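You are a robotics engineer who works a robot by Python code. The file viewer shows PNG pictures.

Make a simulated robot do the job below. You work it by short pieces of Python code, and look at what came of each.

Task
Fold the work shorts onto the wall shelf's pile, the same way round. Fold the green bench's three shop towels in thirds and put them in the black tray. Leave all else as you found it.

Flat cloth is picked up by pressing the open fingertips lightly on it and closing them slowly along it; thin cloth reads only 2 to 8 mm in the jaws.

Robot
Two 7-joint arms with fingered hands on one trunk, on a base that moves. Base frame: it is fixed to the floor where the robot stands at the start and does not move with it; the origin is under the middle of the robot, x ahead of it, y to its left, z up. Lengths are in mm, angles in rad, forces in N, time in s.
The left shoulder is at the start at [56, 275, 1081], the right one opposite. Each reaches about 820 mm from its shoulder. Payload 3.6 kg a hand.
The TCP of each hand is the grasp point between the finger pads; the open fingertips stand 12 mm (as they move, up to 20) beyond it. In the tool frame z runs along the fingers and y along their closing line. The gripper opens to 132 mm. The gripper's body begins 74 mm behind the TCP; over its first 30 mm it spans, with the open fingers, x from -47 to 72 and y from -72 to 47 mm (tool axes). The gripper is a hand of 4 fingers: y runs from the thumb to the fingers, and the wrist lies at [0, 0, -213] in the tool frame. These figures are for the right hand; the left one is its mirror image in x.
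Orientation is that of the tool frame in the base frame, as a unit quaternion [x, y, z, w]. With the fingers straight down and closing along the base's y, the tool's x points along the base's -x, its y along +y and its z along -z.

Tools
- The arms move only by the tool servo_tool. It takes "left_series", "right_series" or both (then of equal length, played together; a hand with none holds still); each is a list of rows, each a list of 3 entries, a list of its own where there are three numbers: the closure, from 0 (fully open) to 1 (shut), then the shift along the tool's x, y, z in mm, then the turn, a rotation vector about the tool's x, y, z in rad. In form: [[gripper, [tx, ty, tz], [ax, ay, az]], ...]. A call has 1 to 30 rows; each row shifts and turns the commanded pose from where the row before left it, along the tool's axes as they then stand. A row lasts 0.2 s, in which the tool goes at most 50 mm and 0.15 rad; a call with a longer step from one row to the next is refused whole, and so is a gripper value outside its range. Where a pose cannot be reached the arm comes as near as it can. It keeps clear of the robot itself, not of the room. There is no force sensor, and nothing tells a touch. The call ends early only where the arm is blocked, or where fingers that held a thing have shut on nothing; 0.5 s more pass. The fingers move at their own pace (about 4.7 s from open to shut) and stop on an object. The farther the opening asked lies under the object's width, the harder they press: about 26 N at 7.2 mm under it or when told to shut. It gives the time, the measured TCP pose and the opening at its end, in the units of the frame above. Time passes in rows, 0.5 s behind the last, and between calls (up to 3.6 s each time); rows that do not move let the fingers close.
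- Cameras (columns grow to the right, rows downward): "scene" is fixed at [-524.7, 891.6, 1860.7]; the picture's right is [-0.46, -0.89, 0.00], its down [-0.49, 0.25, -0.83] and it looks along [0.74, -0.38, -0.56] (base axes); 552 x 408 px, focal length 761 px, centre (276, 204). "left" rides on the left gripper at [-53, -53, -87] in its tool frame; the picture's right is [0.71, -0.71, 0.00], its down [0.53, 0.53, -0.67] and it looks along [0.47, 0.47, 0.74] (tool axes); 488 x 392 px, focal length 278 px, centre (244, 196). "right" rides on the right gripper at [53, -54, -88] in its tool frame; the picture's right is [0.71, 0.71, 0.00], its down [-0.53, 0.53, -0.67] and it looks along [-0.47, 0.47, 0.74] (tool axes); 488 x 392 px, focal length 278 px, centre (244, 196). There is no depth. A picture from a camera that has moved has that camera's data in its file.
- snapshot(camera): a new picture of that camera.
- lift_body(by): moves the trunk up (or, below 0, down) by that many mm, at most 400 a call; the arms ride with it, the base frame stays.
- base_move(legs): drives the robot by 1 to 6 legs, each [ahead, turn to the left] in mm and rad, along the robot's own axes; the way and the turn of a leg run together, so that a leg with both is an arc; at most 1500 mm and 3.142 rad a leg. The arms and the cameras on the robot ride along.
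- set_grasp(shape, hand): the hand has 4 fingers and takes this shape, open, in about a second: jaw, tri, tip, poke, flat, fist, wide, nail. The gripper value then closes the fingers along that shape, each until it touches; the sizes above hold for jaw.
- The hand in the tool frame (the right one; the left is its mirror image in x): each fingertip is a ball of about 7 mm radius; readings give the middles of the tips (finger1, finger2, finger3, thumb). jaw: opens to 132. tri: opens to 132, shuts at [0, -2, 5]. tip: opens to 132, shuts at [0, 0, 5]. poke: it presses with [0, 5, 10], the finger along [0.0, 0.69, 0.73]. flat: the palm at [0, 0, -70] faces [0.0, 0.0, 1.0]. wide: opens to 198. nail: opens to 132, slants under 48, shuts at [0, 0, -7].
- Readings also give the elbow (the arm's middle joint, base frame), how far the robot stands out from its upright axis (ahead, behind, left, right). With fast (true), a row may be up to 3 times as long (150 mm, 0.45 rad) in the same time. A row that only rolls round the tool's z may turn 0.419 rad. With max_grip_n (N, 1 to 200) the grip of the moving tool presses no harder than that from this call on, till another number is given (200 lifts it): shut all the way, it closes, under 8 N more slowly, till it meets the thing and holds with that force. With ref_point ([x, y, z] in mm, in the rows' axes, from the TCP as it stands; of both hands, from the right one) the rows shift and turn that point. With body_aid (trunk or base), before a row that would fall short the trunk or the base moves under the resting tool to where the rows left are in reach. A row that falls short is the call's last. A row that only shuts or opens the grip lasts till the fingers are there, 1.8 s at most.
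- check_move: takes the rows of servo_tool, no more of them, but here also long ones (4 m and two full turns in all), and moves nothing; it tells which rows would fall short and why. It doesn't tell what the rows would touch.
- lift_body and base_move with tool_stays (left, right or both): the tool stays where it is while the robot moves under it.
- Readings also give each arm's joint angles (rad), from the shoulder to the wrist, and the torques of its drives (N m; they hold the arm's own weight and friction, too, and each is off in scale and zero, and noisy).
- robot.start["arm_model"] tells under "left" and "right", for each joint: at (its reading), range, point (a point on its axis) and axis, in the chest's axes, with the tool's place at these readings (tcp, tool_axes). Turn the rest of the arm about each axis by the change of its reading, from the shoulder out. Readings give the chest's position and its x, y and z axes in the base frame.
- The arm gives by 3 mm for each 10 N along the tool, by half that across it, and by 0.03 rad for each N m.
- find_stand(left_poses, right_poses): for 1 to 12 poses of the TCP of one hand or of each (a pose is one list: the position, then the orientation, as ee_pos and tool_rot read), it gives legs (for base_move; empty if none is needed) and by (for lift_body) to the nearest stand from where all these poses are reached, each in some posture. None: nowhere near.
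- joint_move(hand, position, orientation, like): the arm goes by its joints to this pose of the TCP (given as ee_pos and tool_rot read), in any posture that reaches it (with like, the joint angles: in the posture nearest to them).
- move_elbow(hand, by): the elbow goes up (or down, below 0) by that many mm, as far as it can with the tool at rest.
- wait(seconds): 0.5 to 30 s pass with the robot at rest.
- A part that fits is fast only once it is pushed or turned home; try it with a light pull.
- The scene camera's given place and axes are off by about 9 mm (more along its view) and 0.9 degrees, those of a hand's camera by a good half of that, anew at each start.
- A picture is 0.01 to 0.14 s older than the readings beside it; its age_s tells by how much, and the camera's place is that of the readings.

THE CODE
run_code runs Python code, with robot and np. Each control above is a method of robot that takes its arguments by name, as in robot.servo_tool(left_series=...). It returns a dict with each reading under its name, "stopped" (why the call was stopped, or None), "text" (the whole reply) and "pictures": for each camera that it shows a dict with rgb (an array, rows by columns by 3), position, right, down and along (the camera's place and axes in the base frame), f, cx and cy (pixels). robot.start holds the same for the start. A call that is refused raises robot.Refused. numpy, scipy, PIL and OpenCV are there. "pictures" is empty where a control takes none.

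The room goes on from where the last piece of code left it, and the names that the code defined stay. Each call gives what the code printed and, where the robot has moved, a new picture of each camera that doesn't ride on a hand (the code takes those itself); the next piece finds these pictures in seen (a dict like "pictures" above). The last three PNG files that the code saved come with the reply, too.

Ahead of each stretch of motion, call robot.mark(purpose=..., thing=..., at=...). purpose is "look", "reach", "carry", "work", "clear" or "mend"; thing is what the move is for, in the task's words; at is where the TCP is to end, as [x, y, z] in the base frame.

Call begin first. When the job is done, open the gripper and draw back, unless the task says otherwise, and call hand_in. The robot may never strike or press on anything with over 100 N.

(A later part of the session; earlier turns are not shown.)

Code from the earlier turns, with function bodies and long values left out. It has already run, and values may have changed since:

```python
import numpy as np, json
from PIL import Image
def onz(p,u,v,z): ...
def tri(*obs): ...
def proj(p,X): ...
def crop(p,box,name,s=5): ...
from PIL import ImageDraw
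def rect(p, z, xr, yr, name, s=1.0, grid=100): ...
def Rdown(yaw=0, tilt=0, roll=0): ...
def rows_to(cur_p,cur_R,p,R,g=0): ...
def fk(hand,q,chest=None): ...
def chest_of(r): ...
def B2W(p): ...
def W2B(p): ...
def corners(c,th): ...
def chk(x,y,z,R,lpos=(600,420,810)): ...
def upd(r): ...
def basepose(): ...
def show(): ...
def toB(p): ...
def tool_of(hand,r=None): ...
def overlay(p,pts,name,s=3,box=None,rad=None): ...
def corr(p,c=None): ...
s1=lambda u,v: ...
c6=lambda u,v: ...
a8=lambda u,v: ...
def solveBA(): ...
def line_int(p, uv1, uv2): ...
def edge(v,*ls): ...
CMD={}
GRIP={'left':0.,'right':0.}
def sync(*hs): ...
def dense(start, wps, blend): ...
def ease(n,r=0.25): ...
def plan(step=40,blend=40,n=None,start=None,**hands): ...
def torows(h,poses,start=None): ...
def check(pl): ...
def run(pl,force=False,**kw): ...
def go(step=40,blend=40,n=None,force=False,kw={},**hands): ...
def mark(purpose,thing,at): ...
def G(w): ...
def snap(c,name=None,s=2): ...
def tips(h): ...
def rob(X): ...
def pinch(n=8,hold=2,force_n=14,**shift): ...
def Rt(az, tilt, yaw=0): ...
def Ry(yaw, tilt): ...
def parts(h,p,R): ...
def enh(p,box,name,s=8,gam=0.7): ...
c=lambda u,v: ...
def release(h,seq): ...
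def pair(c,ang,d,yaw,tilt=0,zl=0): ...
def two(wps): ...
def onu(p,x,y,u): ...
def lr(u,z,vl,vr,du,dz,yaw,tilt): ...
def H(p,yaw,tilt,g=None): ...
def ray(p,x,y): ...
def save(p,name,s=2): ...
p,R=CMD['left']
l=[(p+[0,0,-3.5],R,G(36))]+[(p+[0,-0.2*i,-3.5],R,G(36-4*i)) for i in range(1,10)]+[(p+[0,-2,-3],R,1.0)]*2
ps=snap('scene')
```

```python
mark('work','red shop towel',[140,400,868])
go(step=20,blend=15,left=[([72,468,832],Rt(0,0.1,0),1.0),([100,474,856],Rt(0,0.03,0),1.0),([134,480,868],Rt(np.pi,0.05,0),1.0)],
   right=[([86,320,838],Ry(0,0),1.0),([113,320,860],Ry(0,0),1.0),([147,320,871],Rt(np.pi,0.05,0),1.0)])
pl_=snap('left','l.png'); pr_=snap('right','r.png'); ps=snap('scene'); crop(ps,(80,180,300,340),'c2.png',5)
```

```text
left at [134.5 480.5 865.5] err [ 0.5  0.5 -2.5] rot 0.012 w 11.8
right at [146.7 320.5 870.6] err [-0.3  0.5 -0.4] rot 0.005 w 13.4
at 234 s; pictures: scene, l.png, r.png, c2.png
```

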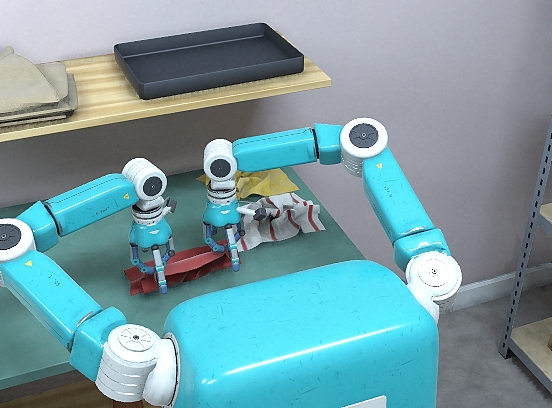

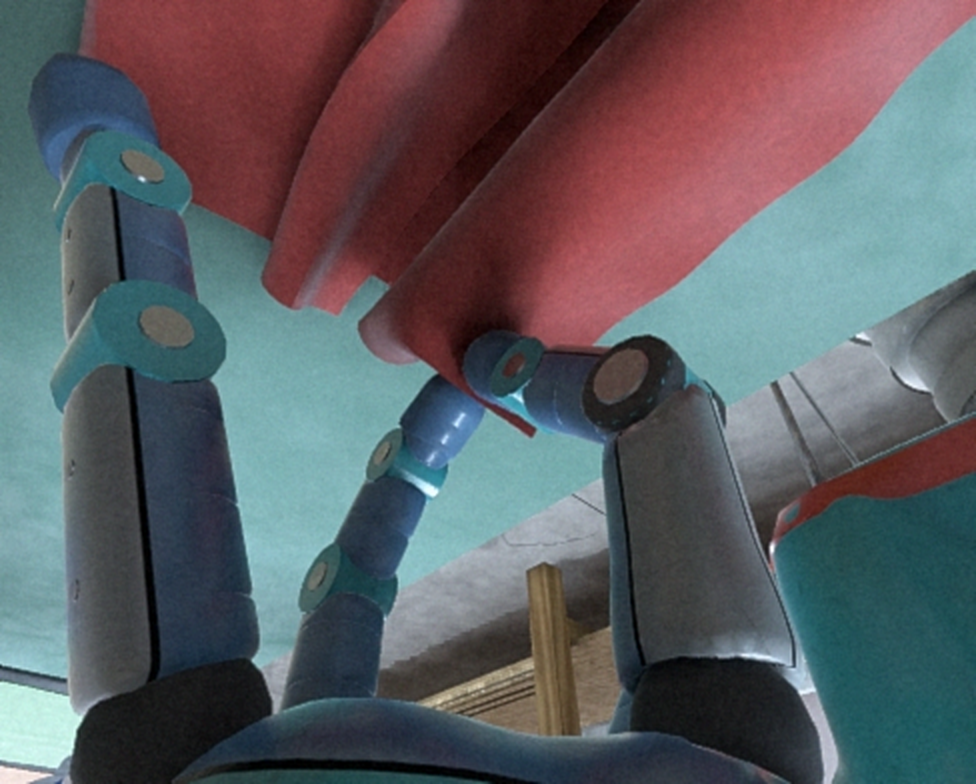

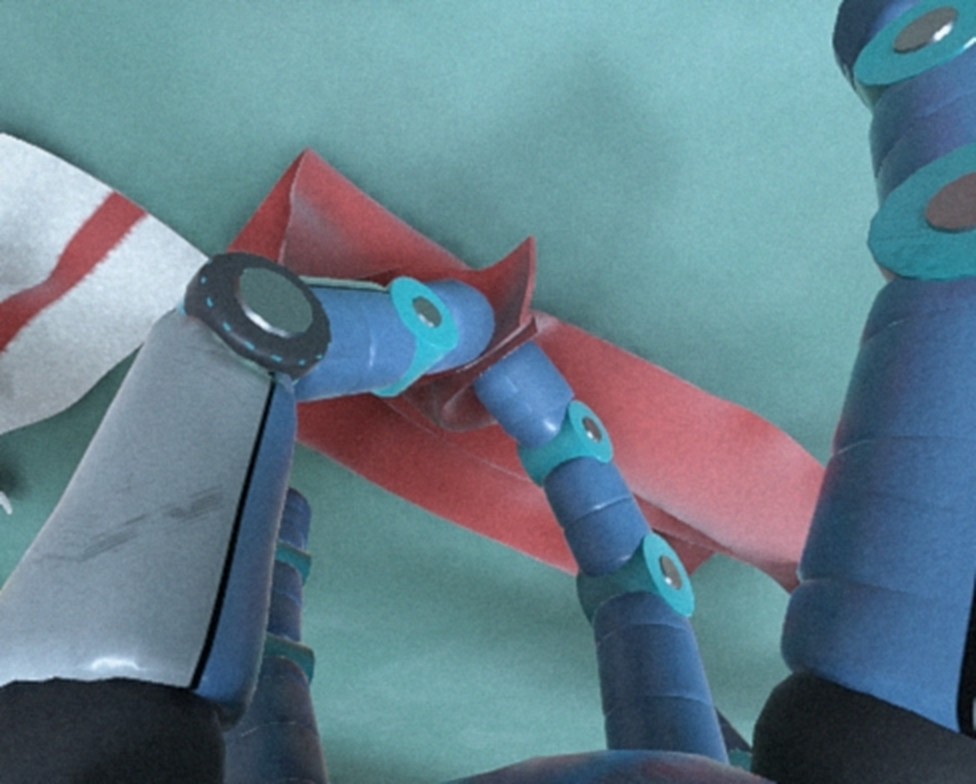

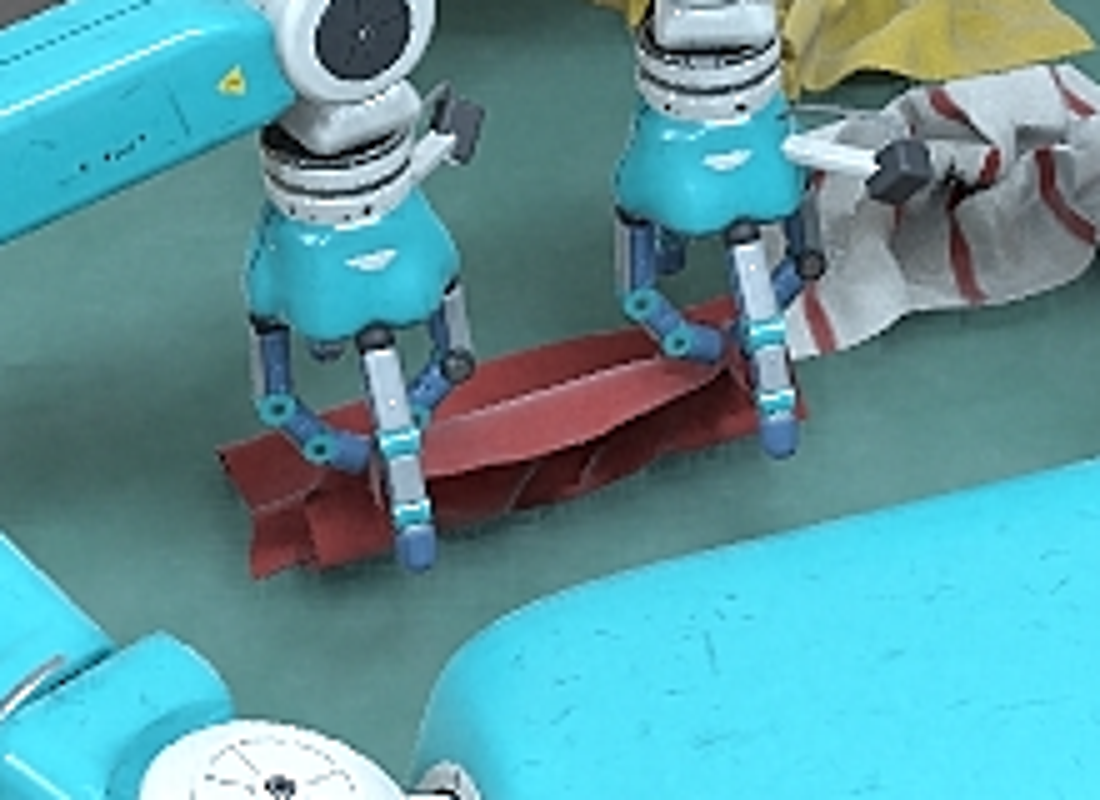

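```python
mark('work','red shop towel',[140,400,868])
r=upd(robot.base_move(legs=[[62,0.012]],tool_stays='both')); print(r['stopped']); sync(); show()
for tl in (0.7,0.8,0.9):
    pl=plan(step=30,blend=15,left=[([192,486,868],Rt(np.pi,tl,0),1.0)],right=[([204,320,870],Rt(np.pi,tl,0),1.0)]); print(tl,check(pl)[:300])
```

```text
None
t 236.5 base [-2.45253e+02  3.26826e+02 -6.00000e-03] chest [-209.  323.  961.] travel [-238.0, 438.0]
left [134.2 480.2 865.2] w 11.8 q [1.778, 1.045, -1.183, 2.108, -1.216, 1.632, -0.093] sh [-166.  598.  979.] elb [  90.  761. 1058.] wr [ 145.  478. 1080.]
right [147.2 320.6 871. ] w 13.4 q [2.189, 0.592, -1.567, 1.712, 2.117, -1.353, -0.112] sh [-172.   49.  987.] elb [ 104.   41. 1136.] wr [ 157.  321. 1086.]
0.7 every row is in reach
0.8 every row is in reach
0.9 right hand would fall short: row 10 (row 10: joint 5, 6 at its end (1 is at the shoulder); short by 4.0 mm and 0.052 rad; no clear posture reaches the last pose from here; it does with the base 100.0 mm ahead and 0.0 to the left; it does with the tool turned by [0.332, -0.035, -0.401] rad about the
at 237 s; pictures: scene
```

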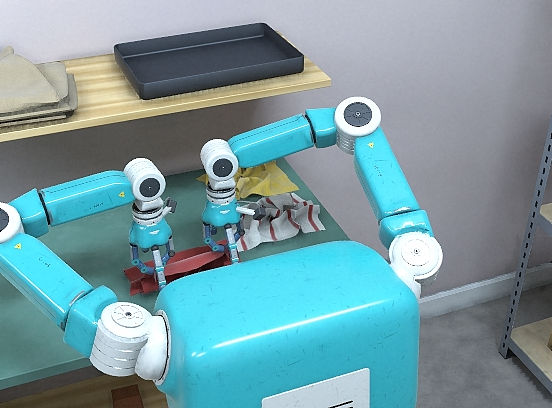

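```python
mark('work','red shop towel',[198,403,870])
go(step=26,blend=15,left=[([192,486,870],Rt(np.pi,0.8,0),1.0)],right=[([204,320,871],Rt(np.pi,0.8,0),1.0)])
pl_=snap('left','l.png'); pr_=snap('right','r.png'); ps=snap('scene'); crop(ps,(80,160,300,320),'c2.png',5)
```

```text
left at [192.3 485.2 870.4] err [ 0.3 -0.8  0.4] rot 0.01 w 11.8
right at [201.6 320.6 870.3] err [-2.4  0.6 -0.7] rot 0.011 w 13.2
at 239 s; pictures: scene, l.png, r.png, c2.png
```

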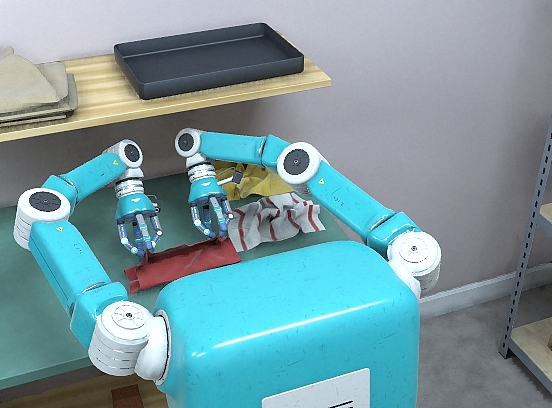

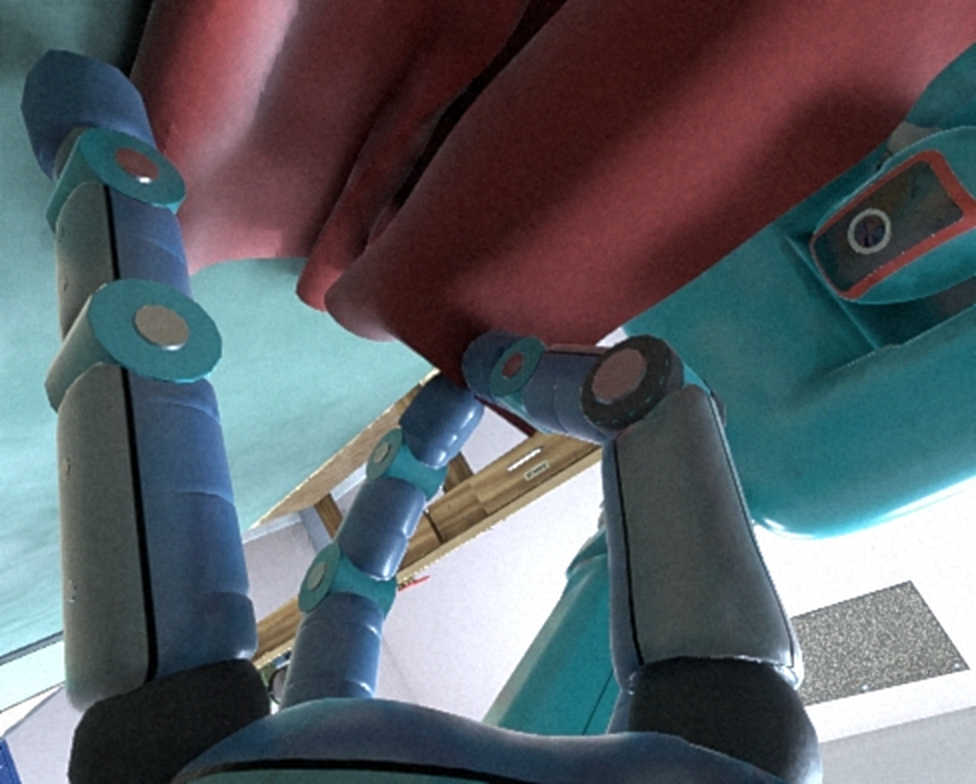

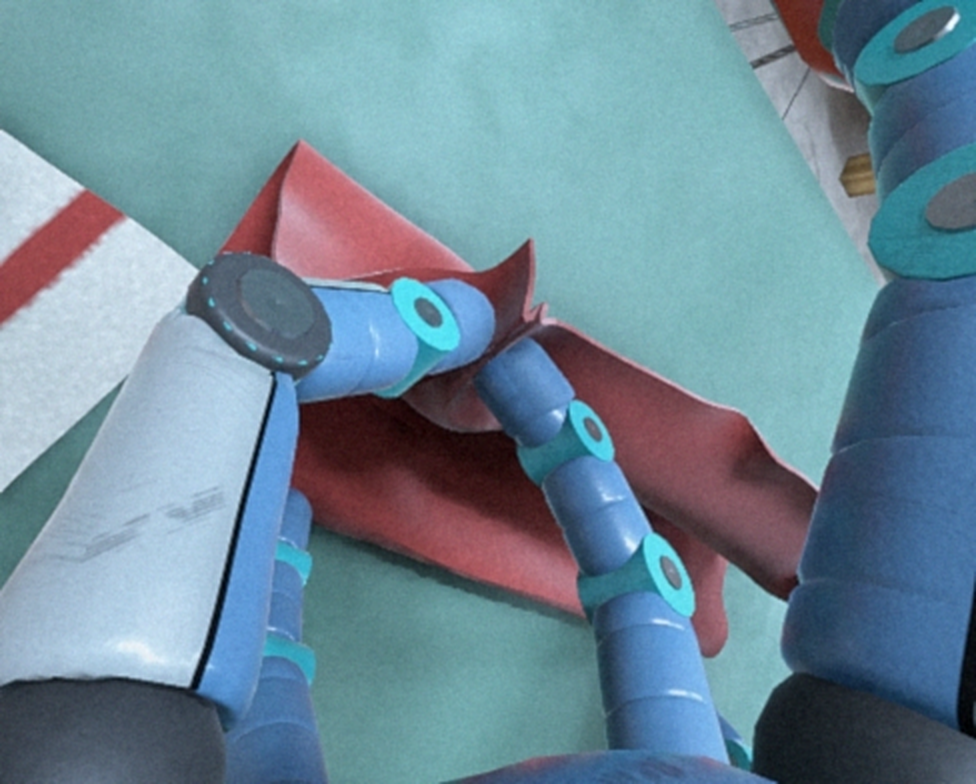

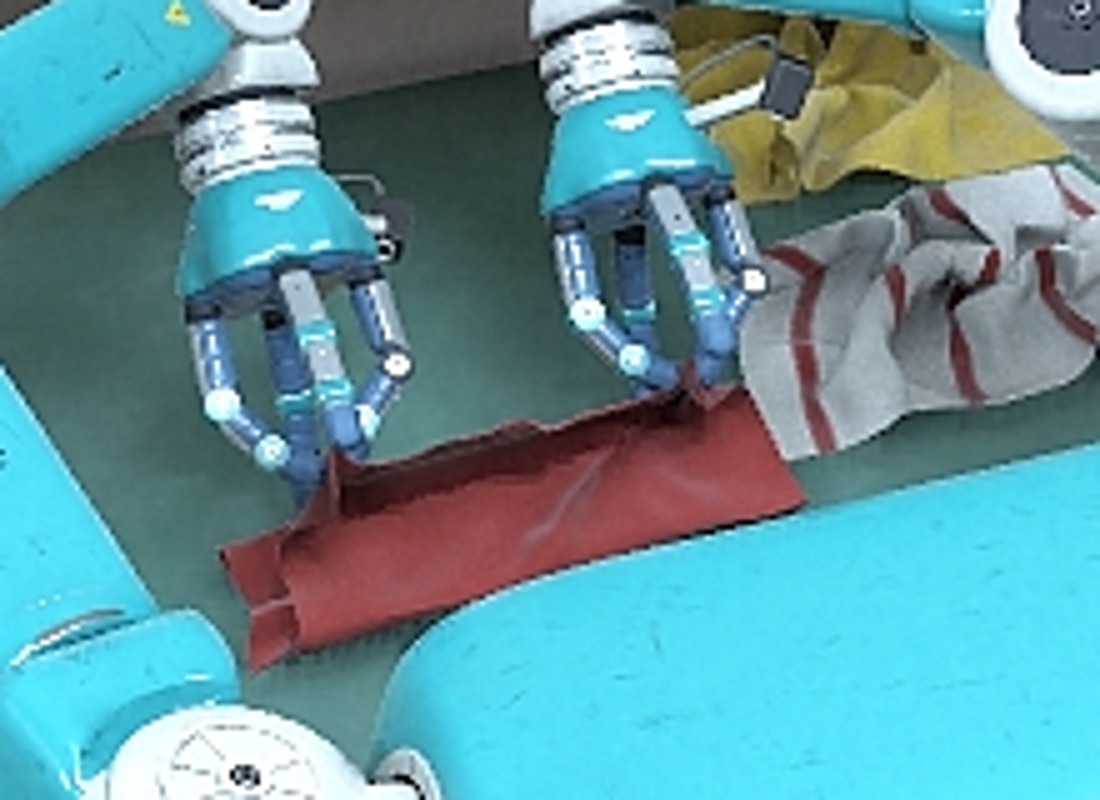

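```python
def sc(x,y,z,box=(80,160),s=5): return onz(ps,box[0]+x/s,box[1]+y/s,z).round()
for n_,x,y,z in [('AB left',297,650,801),('AB right',806,499,801),('AB mid',560,570,801),('far left',220,552,810),('C edge left',253,670,800),('far right',748,392,810)]: print(n_,sc(x,y,z))
print(onz(pr_,150,70,800).round())
for z in (820,830,840): print('knee',z,sc(480,492,z),sc(283,560,z))
show()
```

```text
AB left [157. 514. 801.]
AB right [176. 275. 801.]
AB mid [168. 393. 801.]
far left [224. 532. 810.]
C edge left [152. 534. 800.]
far right [252. 277. 810.]
[165. 275. 800.]
knee 820 [211. 417. 820.] [196. 509. 820.]
knee 830 [198. 419. 830.] [183. 511. 830.]
knee 840 [186. 422. 840.] [170. 513. 840.]
t 239.2 base [-2.45253e+02  3.26826e+02 -6.00000e-03] chest [-209.  323.  961.] travel [-238.0, 438.0]
left [192.3 485.2 870.4] w 11.8 q [1.845, 0.761, -1.562, 1.237, -0.663, 1.974, -0.648] sh [-166.  597.  981.] elb [ 129.  680. 1047.] wr [ 344.  487. 1021.]
right [201.6 320.6 870.3] w 13.2 q [2.039, 0.175, -1.93, 0.609, 2.847, -2.009, -0.777] sh [-170.   48.  984.] elb [ 121.  148. 1045.] wr [ 352.  320. 1022.]
at 239 s; pictures: none, as the robot has not moved
```

```python
im=crop(pl_,(120,100,290,240),'tmp.png',6) 
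im=Image.open('tmp.png').convert('RGB'); d=ImageDraw.Draw(im)
cols=['yellow','cyan','lime','magenta','white','orange']
for c,(x,y) in zip(cols,[(333,452),(303,512),(280,545),(284,575),(295,610),(297,648)]):
    for z in range(800,890,10):
        X=onz(ps,80+x/5,160+y/5,z); a,b=proj(pl_,X); a=(a-120)*6;b=(b-100)*6
        d.ellipse([a-2,b-2,a+2,b+2],fill=c); d.text((a+4,b-4),'%d,%d'%(X[0],z),fill=c)
im.save('a.png')
crop(ps,(115,235,175,300),'b.png',14)
crop(pr_,(100,50,380,310),'c.png',3)
```

```text
at 239 s; pictures: a.png, b.png, c.png
```

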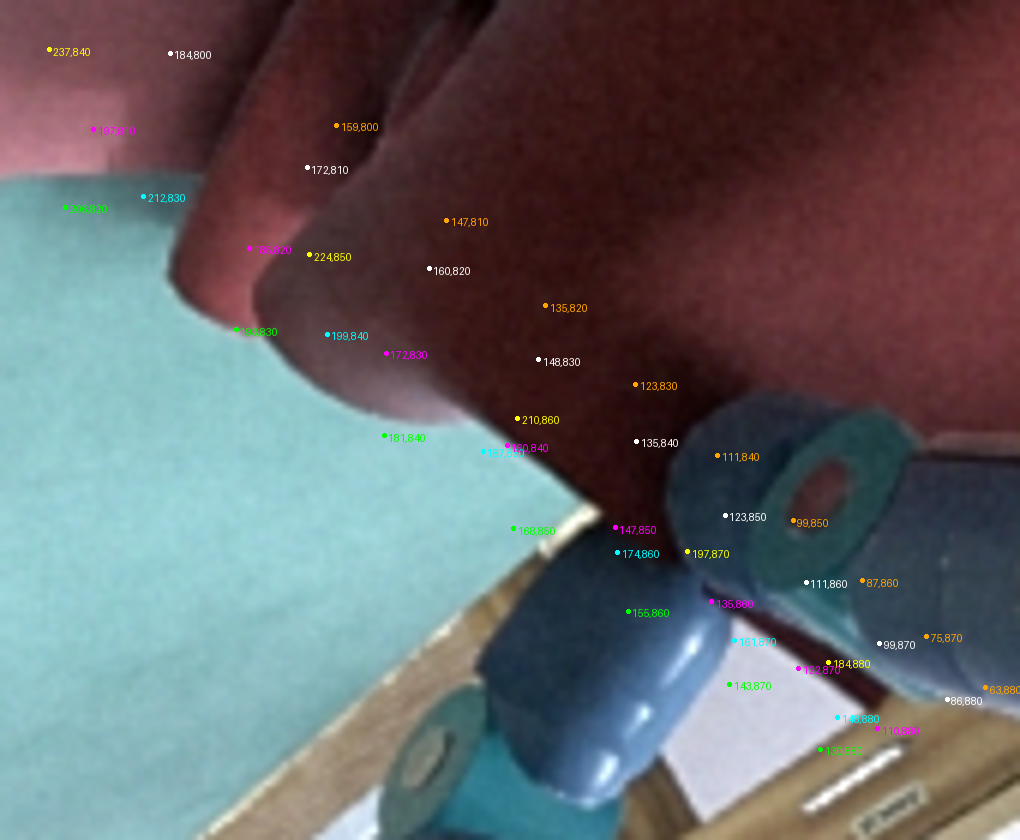

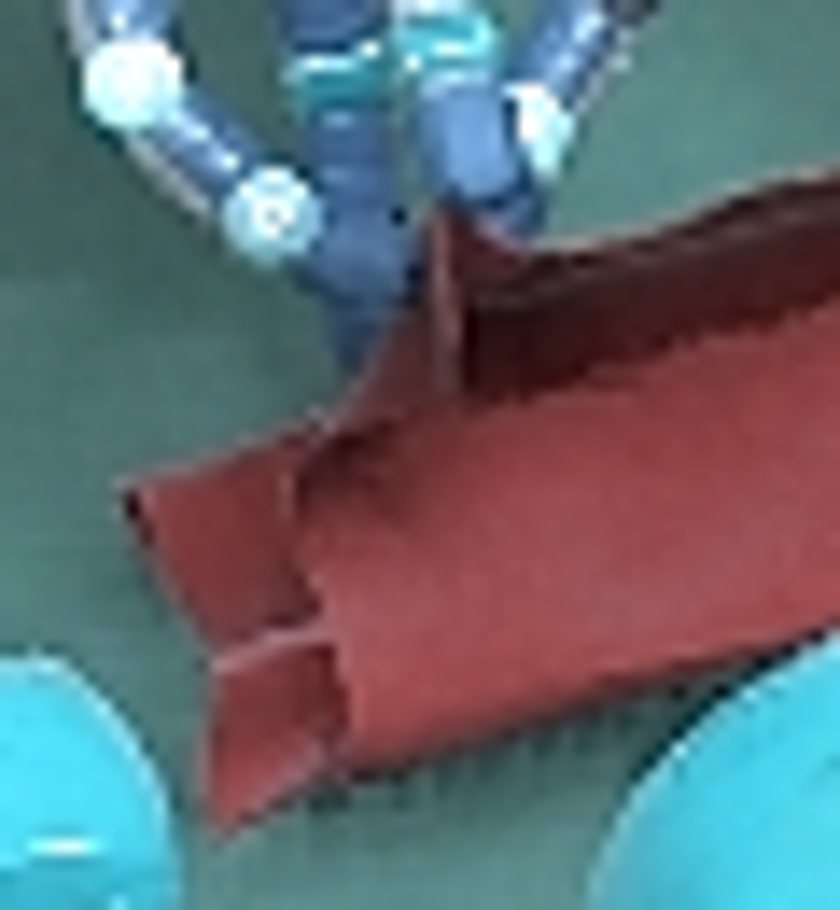

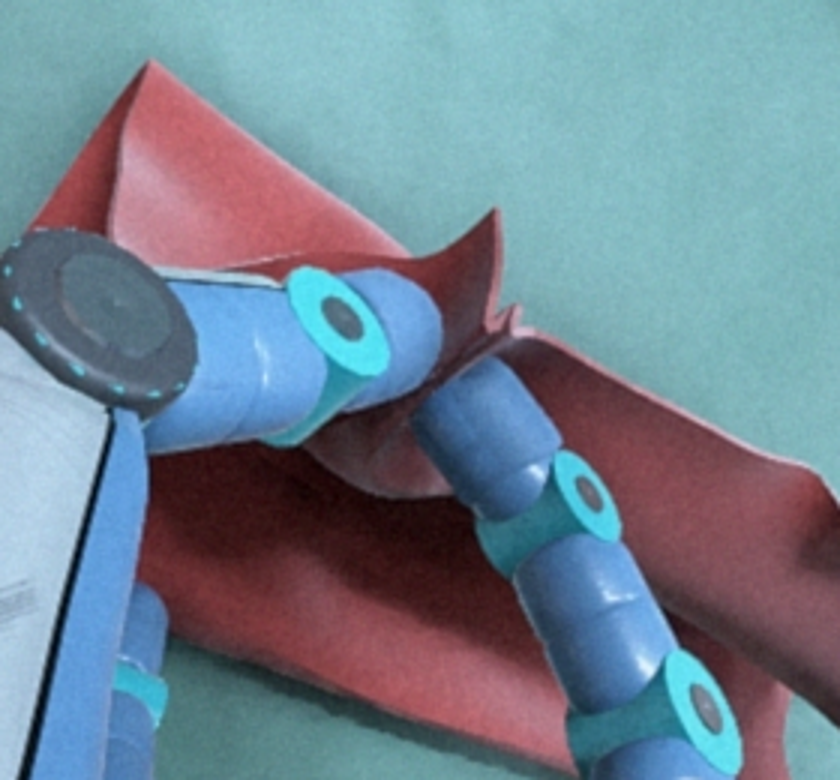

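```python
mark('clear','red shop towel',[206,403,885])
rows={h:release(h,[((0,0,0),12),((1,0,0),22),((3,0,2),32),((6,0,7),42),((9,0,15),50)]) for h in ('left','right')}
run(rows)
pl_=snap('left','l.png'); pr_=snap('right','r.png'); ps=snap('scene'); crop(ps,(80,160,300,320),'c2.png',5)
```

```text
NOT RUN: right hand would fall short: row 2, 4, 5 (row 2: joint 5, 6 at its end (1 is at the shoulder); short by 3.0 mm and 0.0 rad; no clear posture reaches the last pose from here; it does with the base 100.0 mm ahead and 0.0 to the left; it does with the tool turned by [0.105, -0.192, -0.14] rad about the base axes; with body_aid the robot looks for a place from which the rows are in reach)
Traceback (most recent call last):
  File "code110", line 3, in <module>
    run(rows)
    ~~~^^^^^^
  File "code18", line 54, in run
    if not t.startswith('every'): print('NOT RUN:',t); raise RuntimeError('unreachable')
                                                       ^^^^^^^^^^^^^^^^^^^^^^^^^^^^^^^^^
RuntimeError: unreachable
at 239 s; pictures: scene
```

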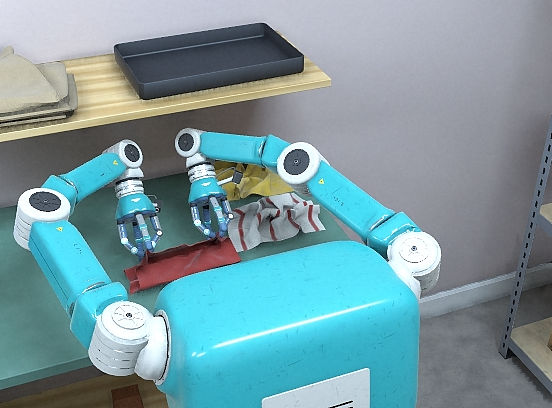

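```python
rows={}
for h in ('left','right'):
    p=CMD[h][0]
    rows[h]=[(p+np.array(d,float),Rt(np.pi,t,0),G(w)) for d,t,w in [((0,0,0),0.8,12),((0,0,0),0.8,22),((0,0,0),0.79,32),((3,0,2),0.76,42),((8,0,8),0.7,50),((12,0,16),0.62,56)]]
run(rows)
pl_=snap('left','l.png'); pr_=snap('right','r.png'); ps=snap('scene'); crop(ps,(80,160,300,320),'c2.png',5)
```

```text
left at [204.1 486.5 886.4] err [0.1 0.5 0.4] rot 0.007 w 54.3
right at [213.7 319.3 886.1] err [-2.3 -0.7 -0.9] rot 0.008 w 56.3
at 242 s; pictures: scene, l.png, r.png, c2.png
```

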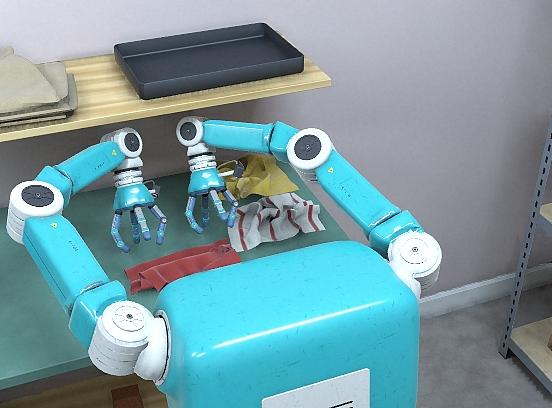

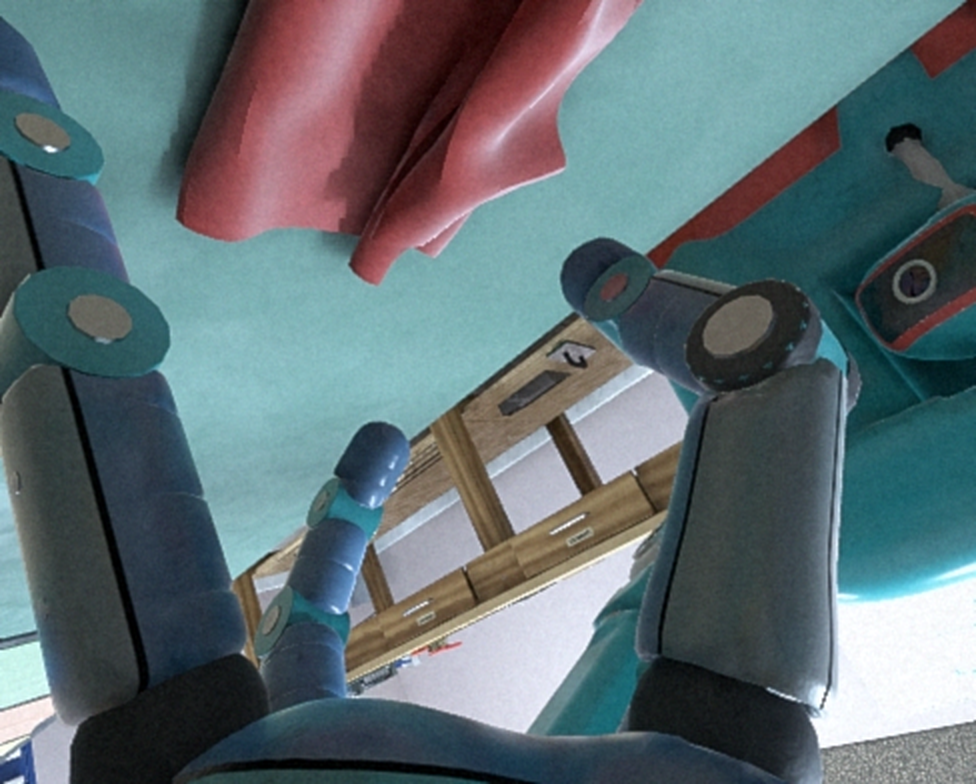

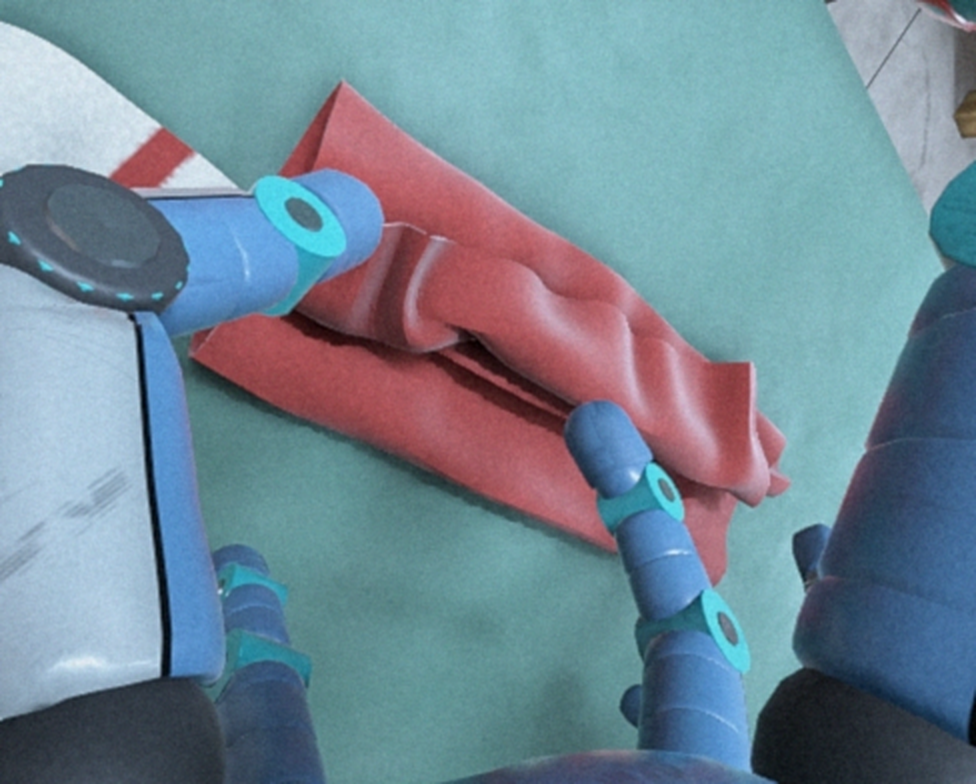

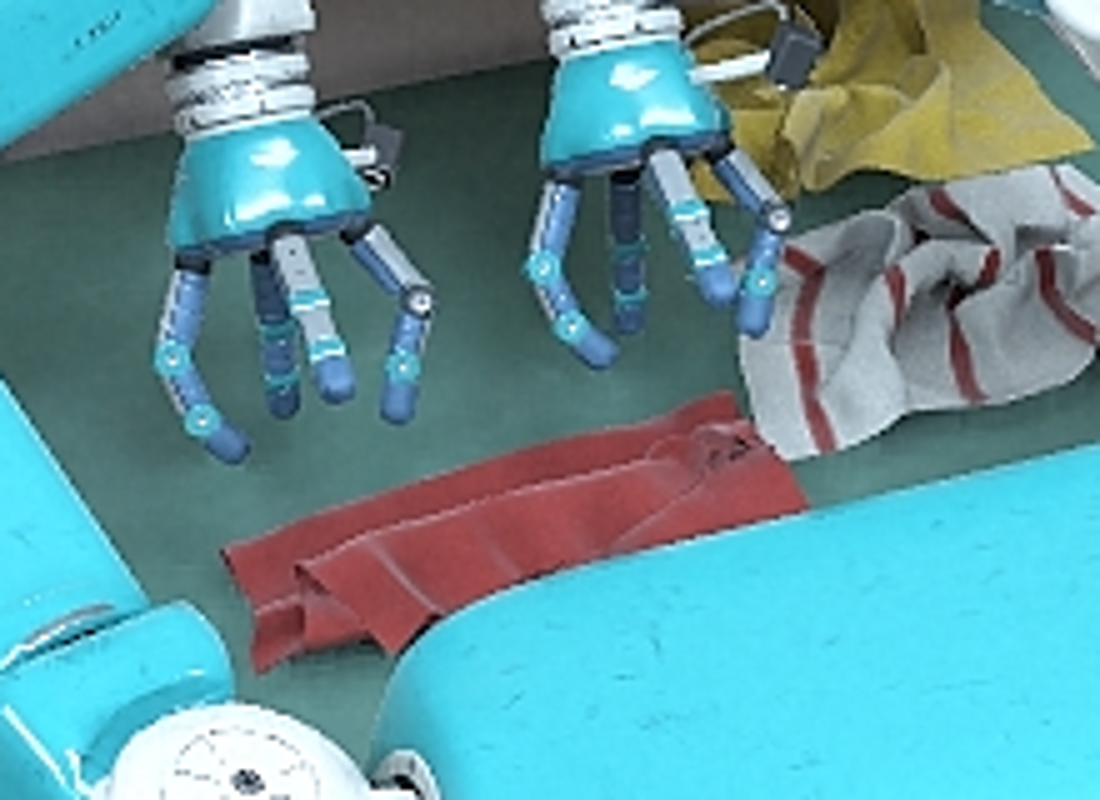

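```python
rect(pr_,804,(100,300),(240,580),'b.png',3,20)
rect(pl_,804,(100,300),(240,580),'c.png',3,20)
rect(ps,804,(100,300),(240,580),'a.png',3,20)
print(pl_['position'].round(),pr_['position'].round())
```

```text
[300. 427. 929.] [224. 273. 978.]
at 242 s; pictures: b.png, c.png, a.png
```

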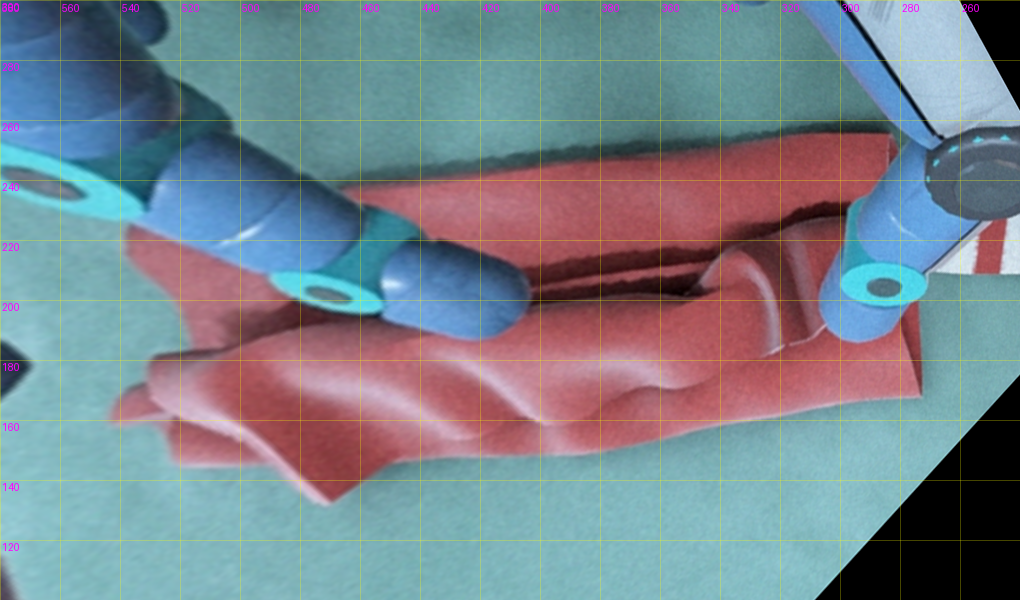

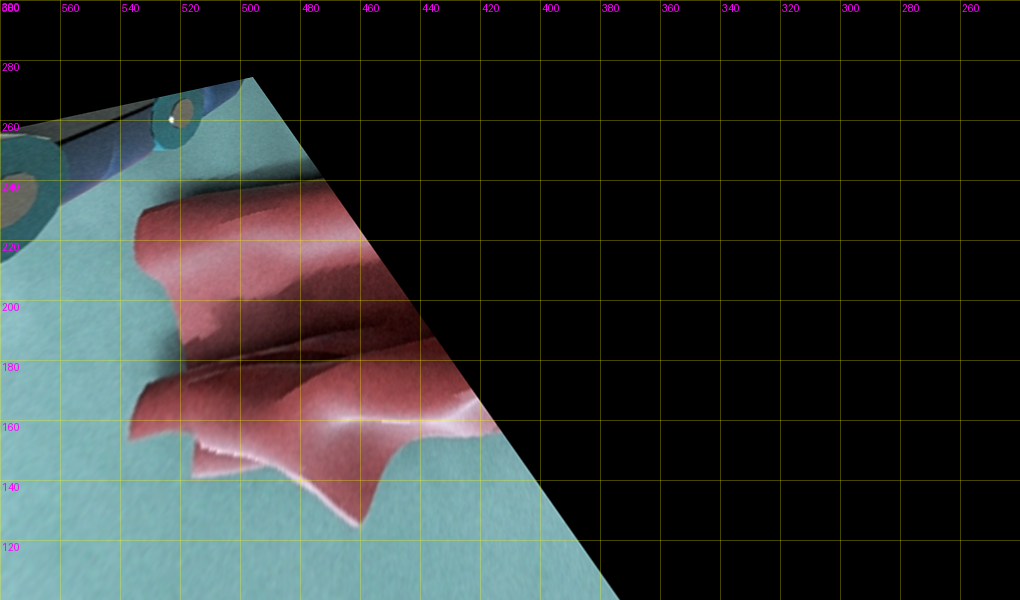

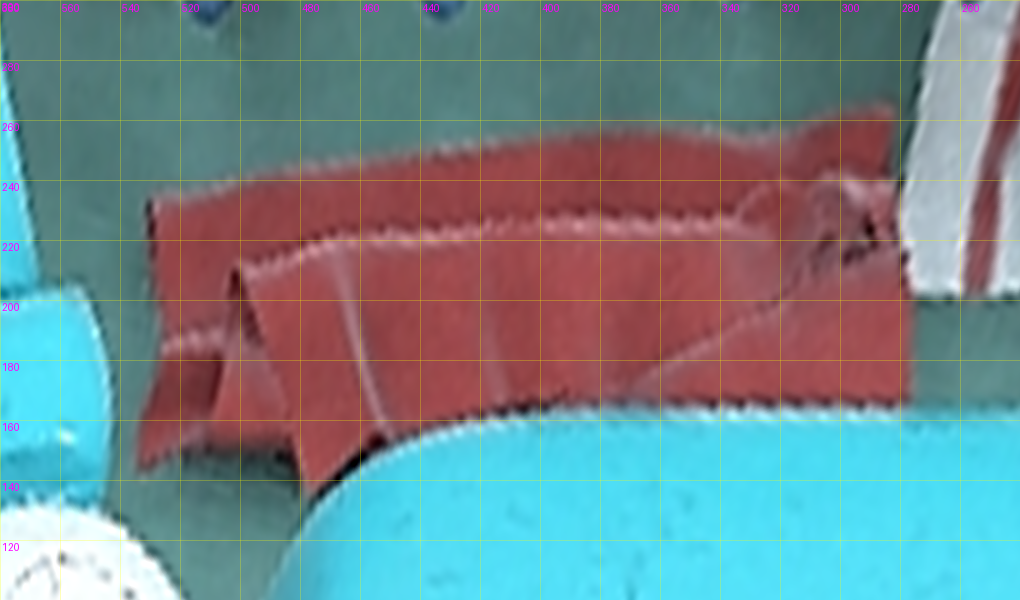

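```python
mark('mend','red shop towel',[238,409,812])
L=[([218,490,870],Rt(np.pi,0.35,0.55),G(30)),([231,492,852],Ry(1.45,-0.15),G(27)),([231,492,836],Ry(1.45,-0.15),G(27))]
R_=[([231,323,872],Rt(np.pi,0.35,0.55),G(30)),([247,326,855],Ry(1.45,-0.15),G(27)),([247,326,839],Ry(1.45,-0.15),G(27))]
pl=plan(step=42,blend=10,left=L,right=R_); print(len(pl['left']),check(pl))
print(max((p+R.apply([0,0,-213]))[2] for h in pl for p,R,g in pl[h]))
run(pl)
pl_=snap('left','l.png'); pr_=snap('right','r.png'); ps=snap('scene'); crop(ps,(80,160,300,320),'c2.png',5)
print(tips('left').round(),tips('right').round())
```

```text
15 every row is in reach
1072.0007486868897
left at [230.5 491.7 836.6] err [-0.5 -0.3  0.6] rot 0.003 w 28.0
right at [244.6 325.1 837.6] err [-2.4 -0.9 -1.4] rot 0.01 w 27.2
[[242. 588. 844.]
 [210. 494. 835.]
 [220. 396. 845.]
 [249. 489. 829.]] [[234. 233. 843.]
 [225. 328. 835.]
 [258. 420. 846.]
 [264. 321. 828.]]
at 245 s; pictures: scene, l.png, r.png, c2.png
```

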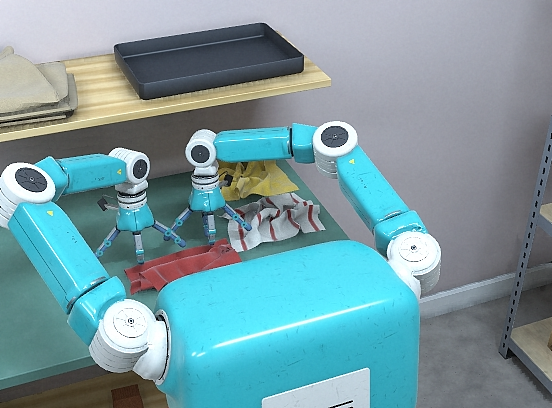

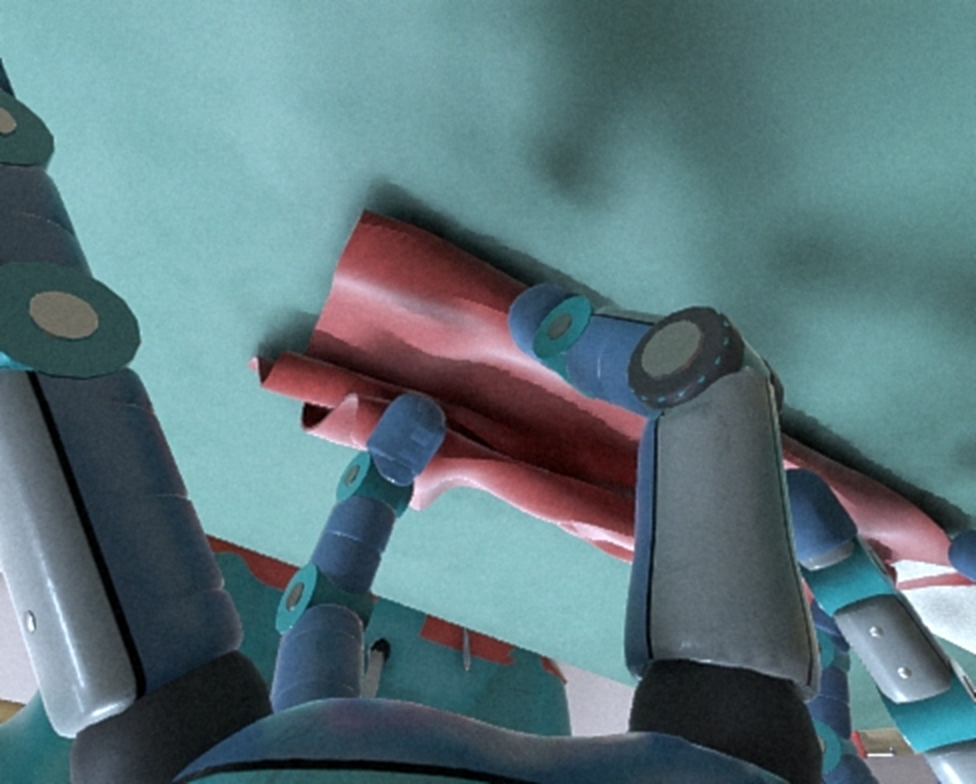

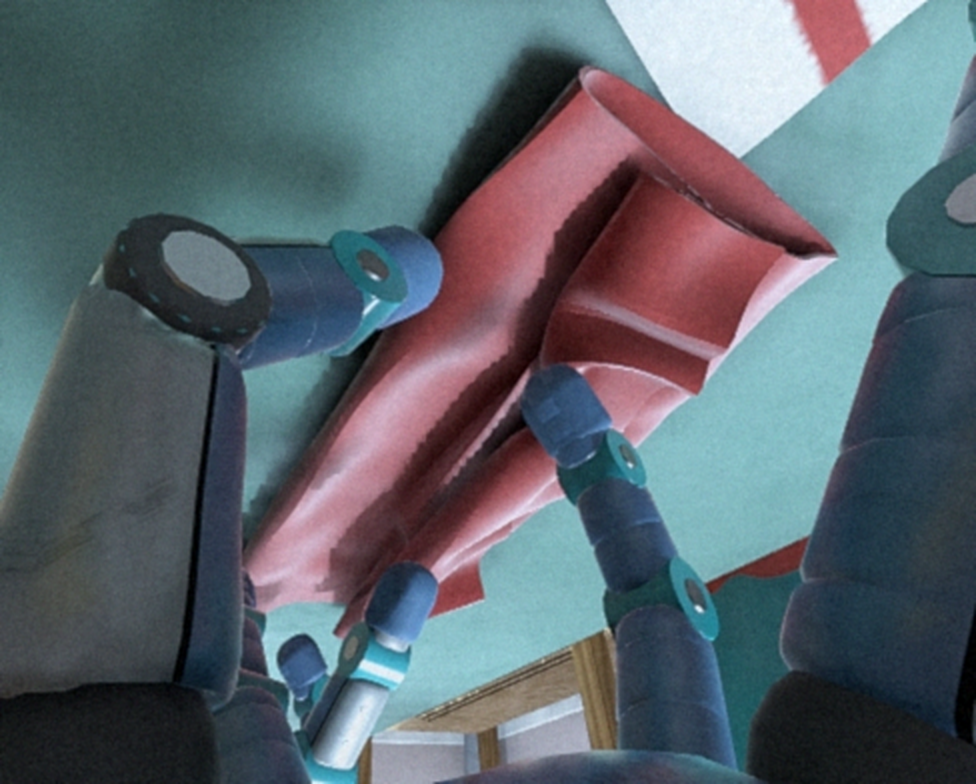

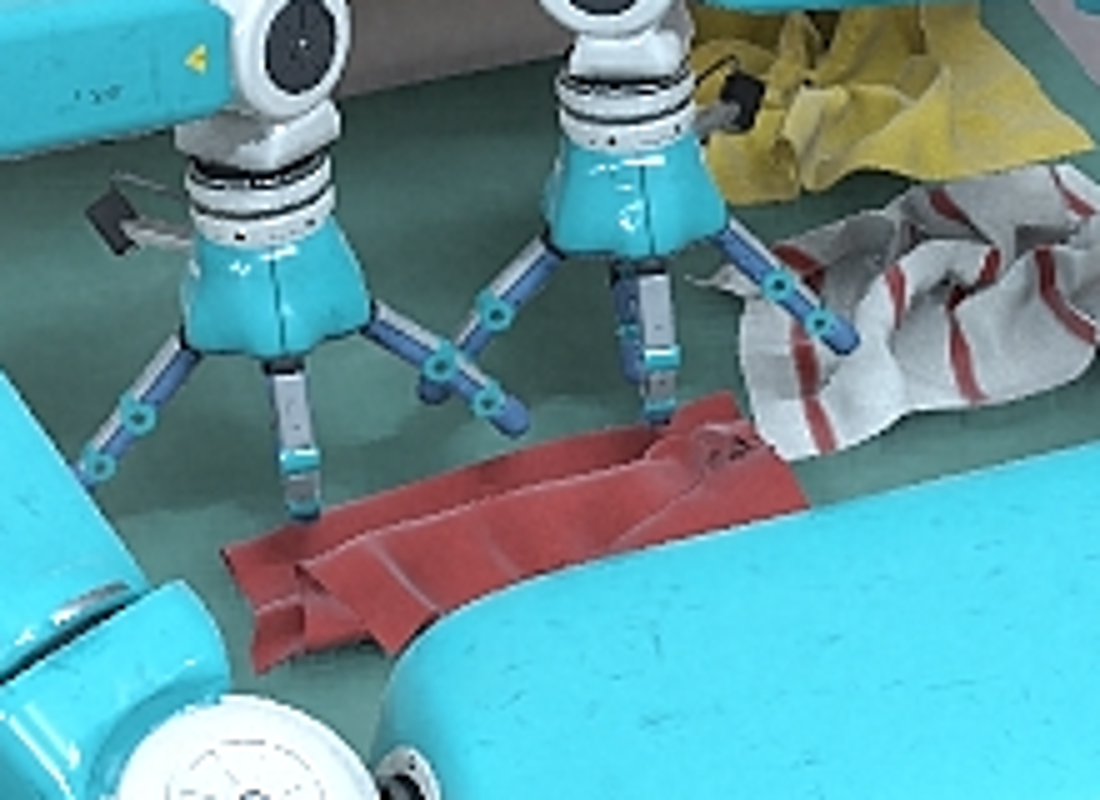

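```python
go(n=3,left=[([231,492,809.5],Ry(1.45,-0.15),G(27))],right=[([250,327,814],Ry(1.45,-0.15),G(27))])
pinch(n=7,hold=2,force_n=15,left=[0,0,0],right=[0,0,0])
pl_=snap('left','l.png'); pr_=snap('right','r.png'); ps=snap('scene'); crop(ps,(80,160,300,320),'c2.png',5)
print(tips('left').round(),tips('right').round())
```

```text
left at [231.2 491.5 811.2] err [ 0.2 -0.5  1.7] rot 0.007 w 28.3
right at [248.1 326.2 815.6] err [-1.9 -0.8  1.6] rot 0.006 w 27.4
left at [230.2 491.9 810.1] err [-0.8 -0.1  0.6] rot 0.005 w 11.2
right at [248.  326.6 816.7] err [-2.  -0.4  2.7] rot 0.008 w 0.0
[[239. 568. 806.]
 [225. 493. 810.]
 [221. 417. 806.]
 [238. 491. 806.]] [[237. 232. 825.]
 [242. 327. 808.]
 [262. 421. 826.]
 [251. 326. 808.]]
at 249 s; pictures: scene, l.png, r.png, c2.png
```

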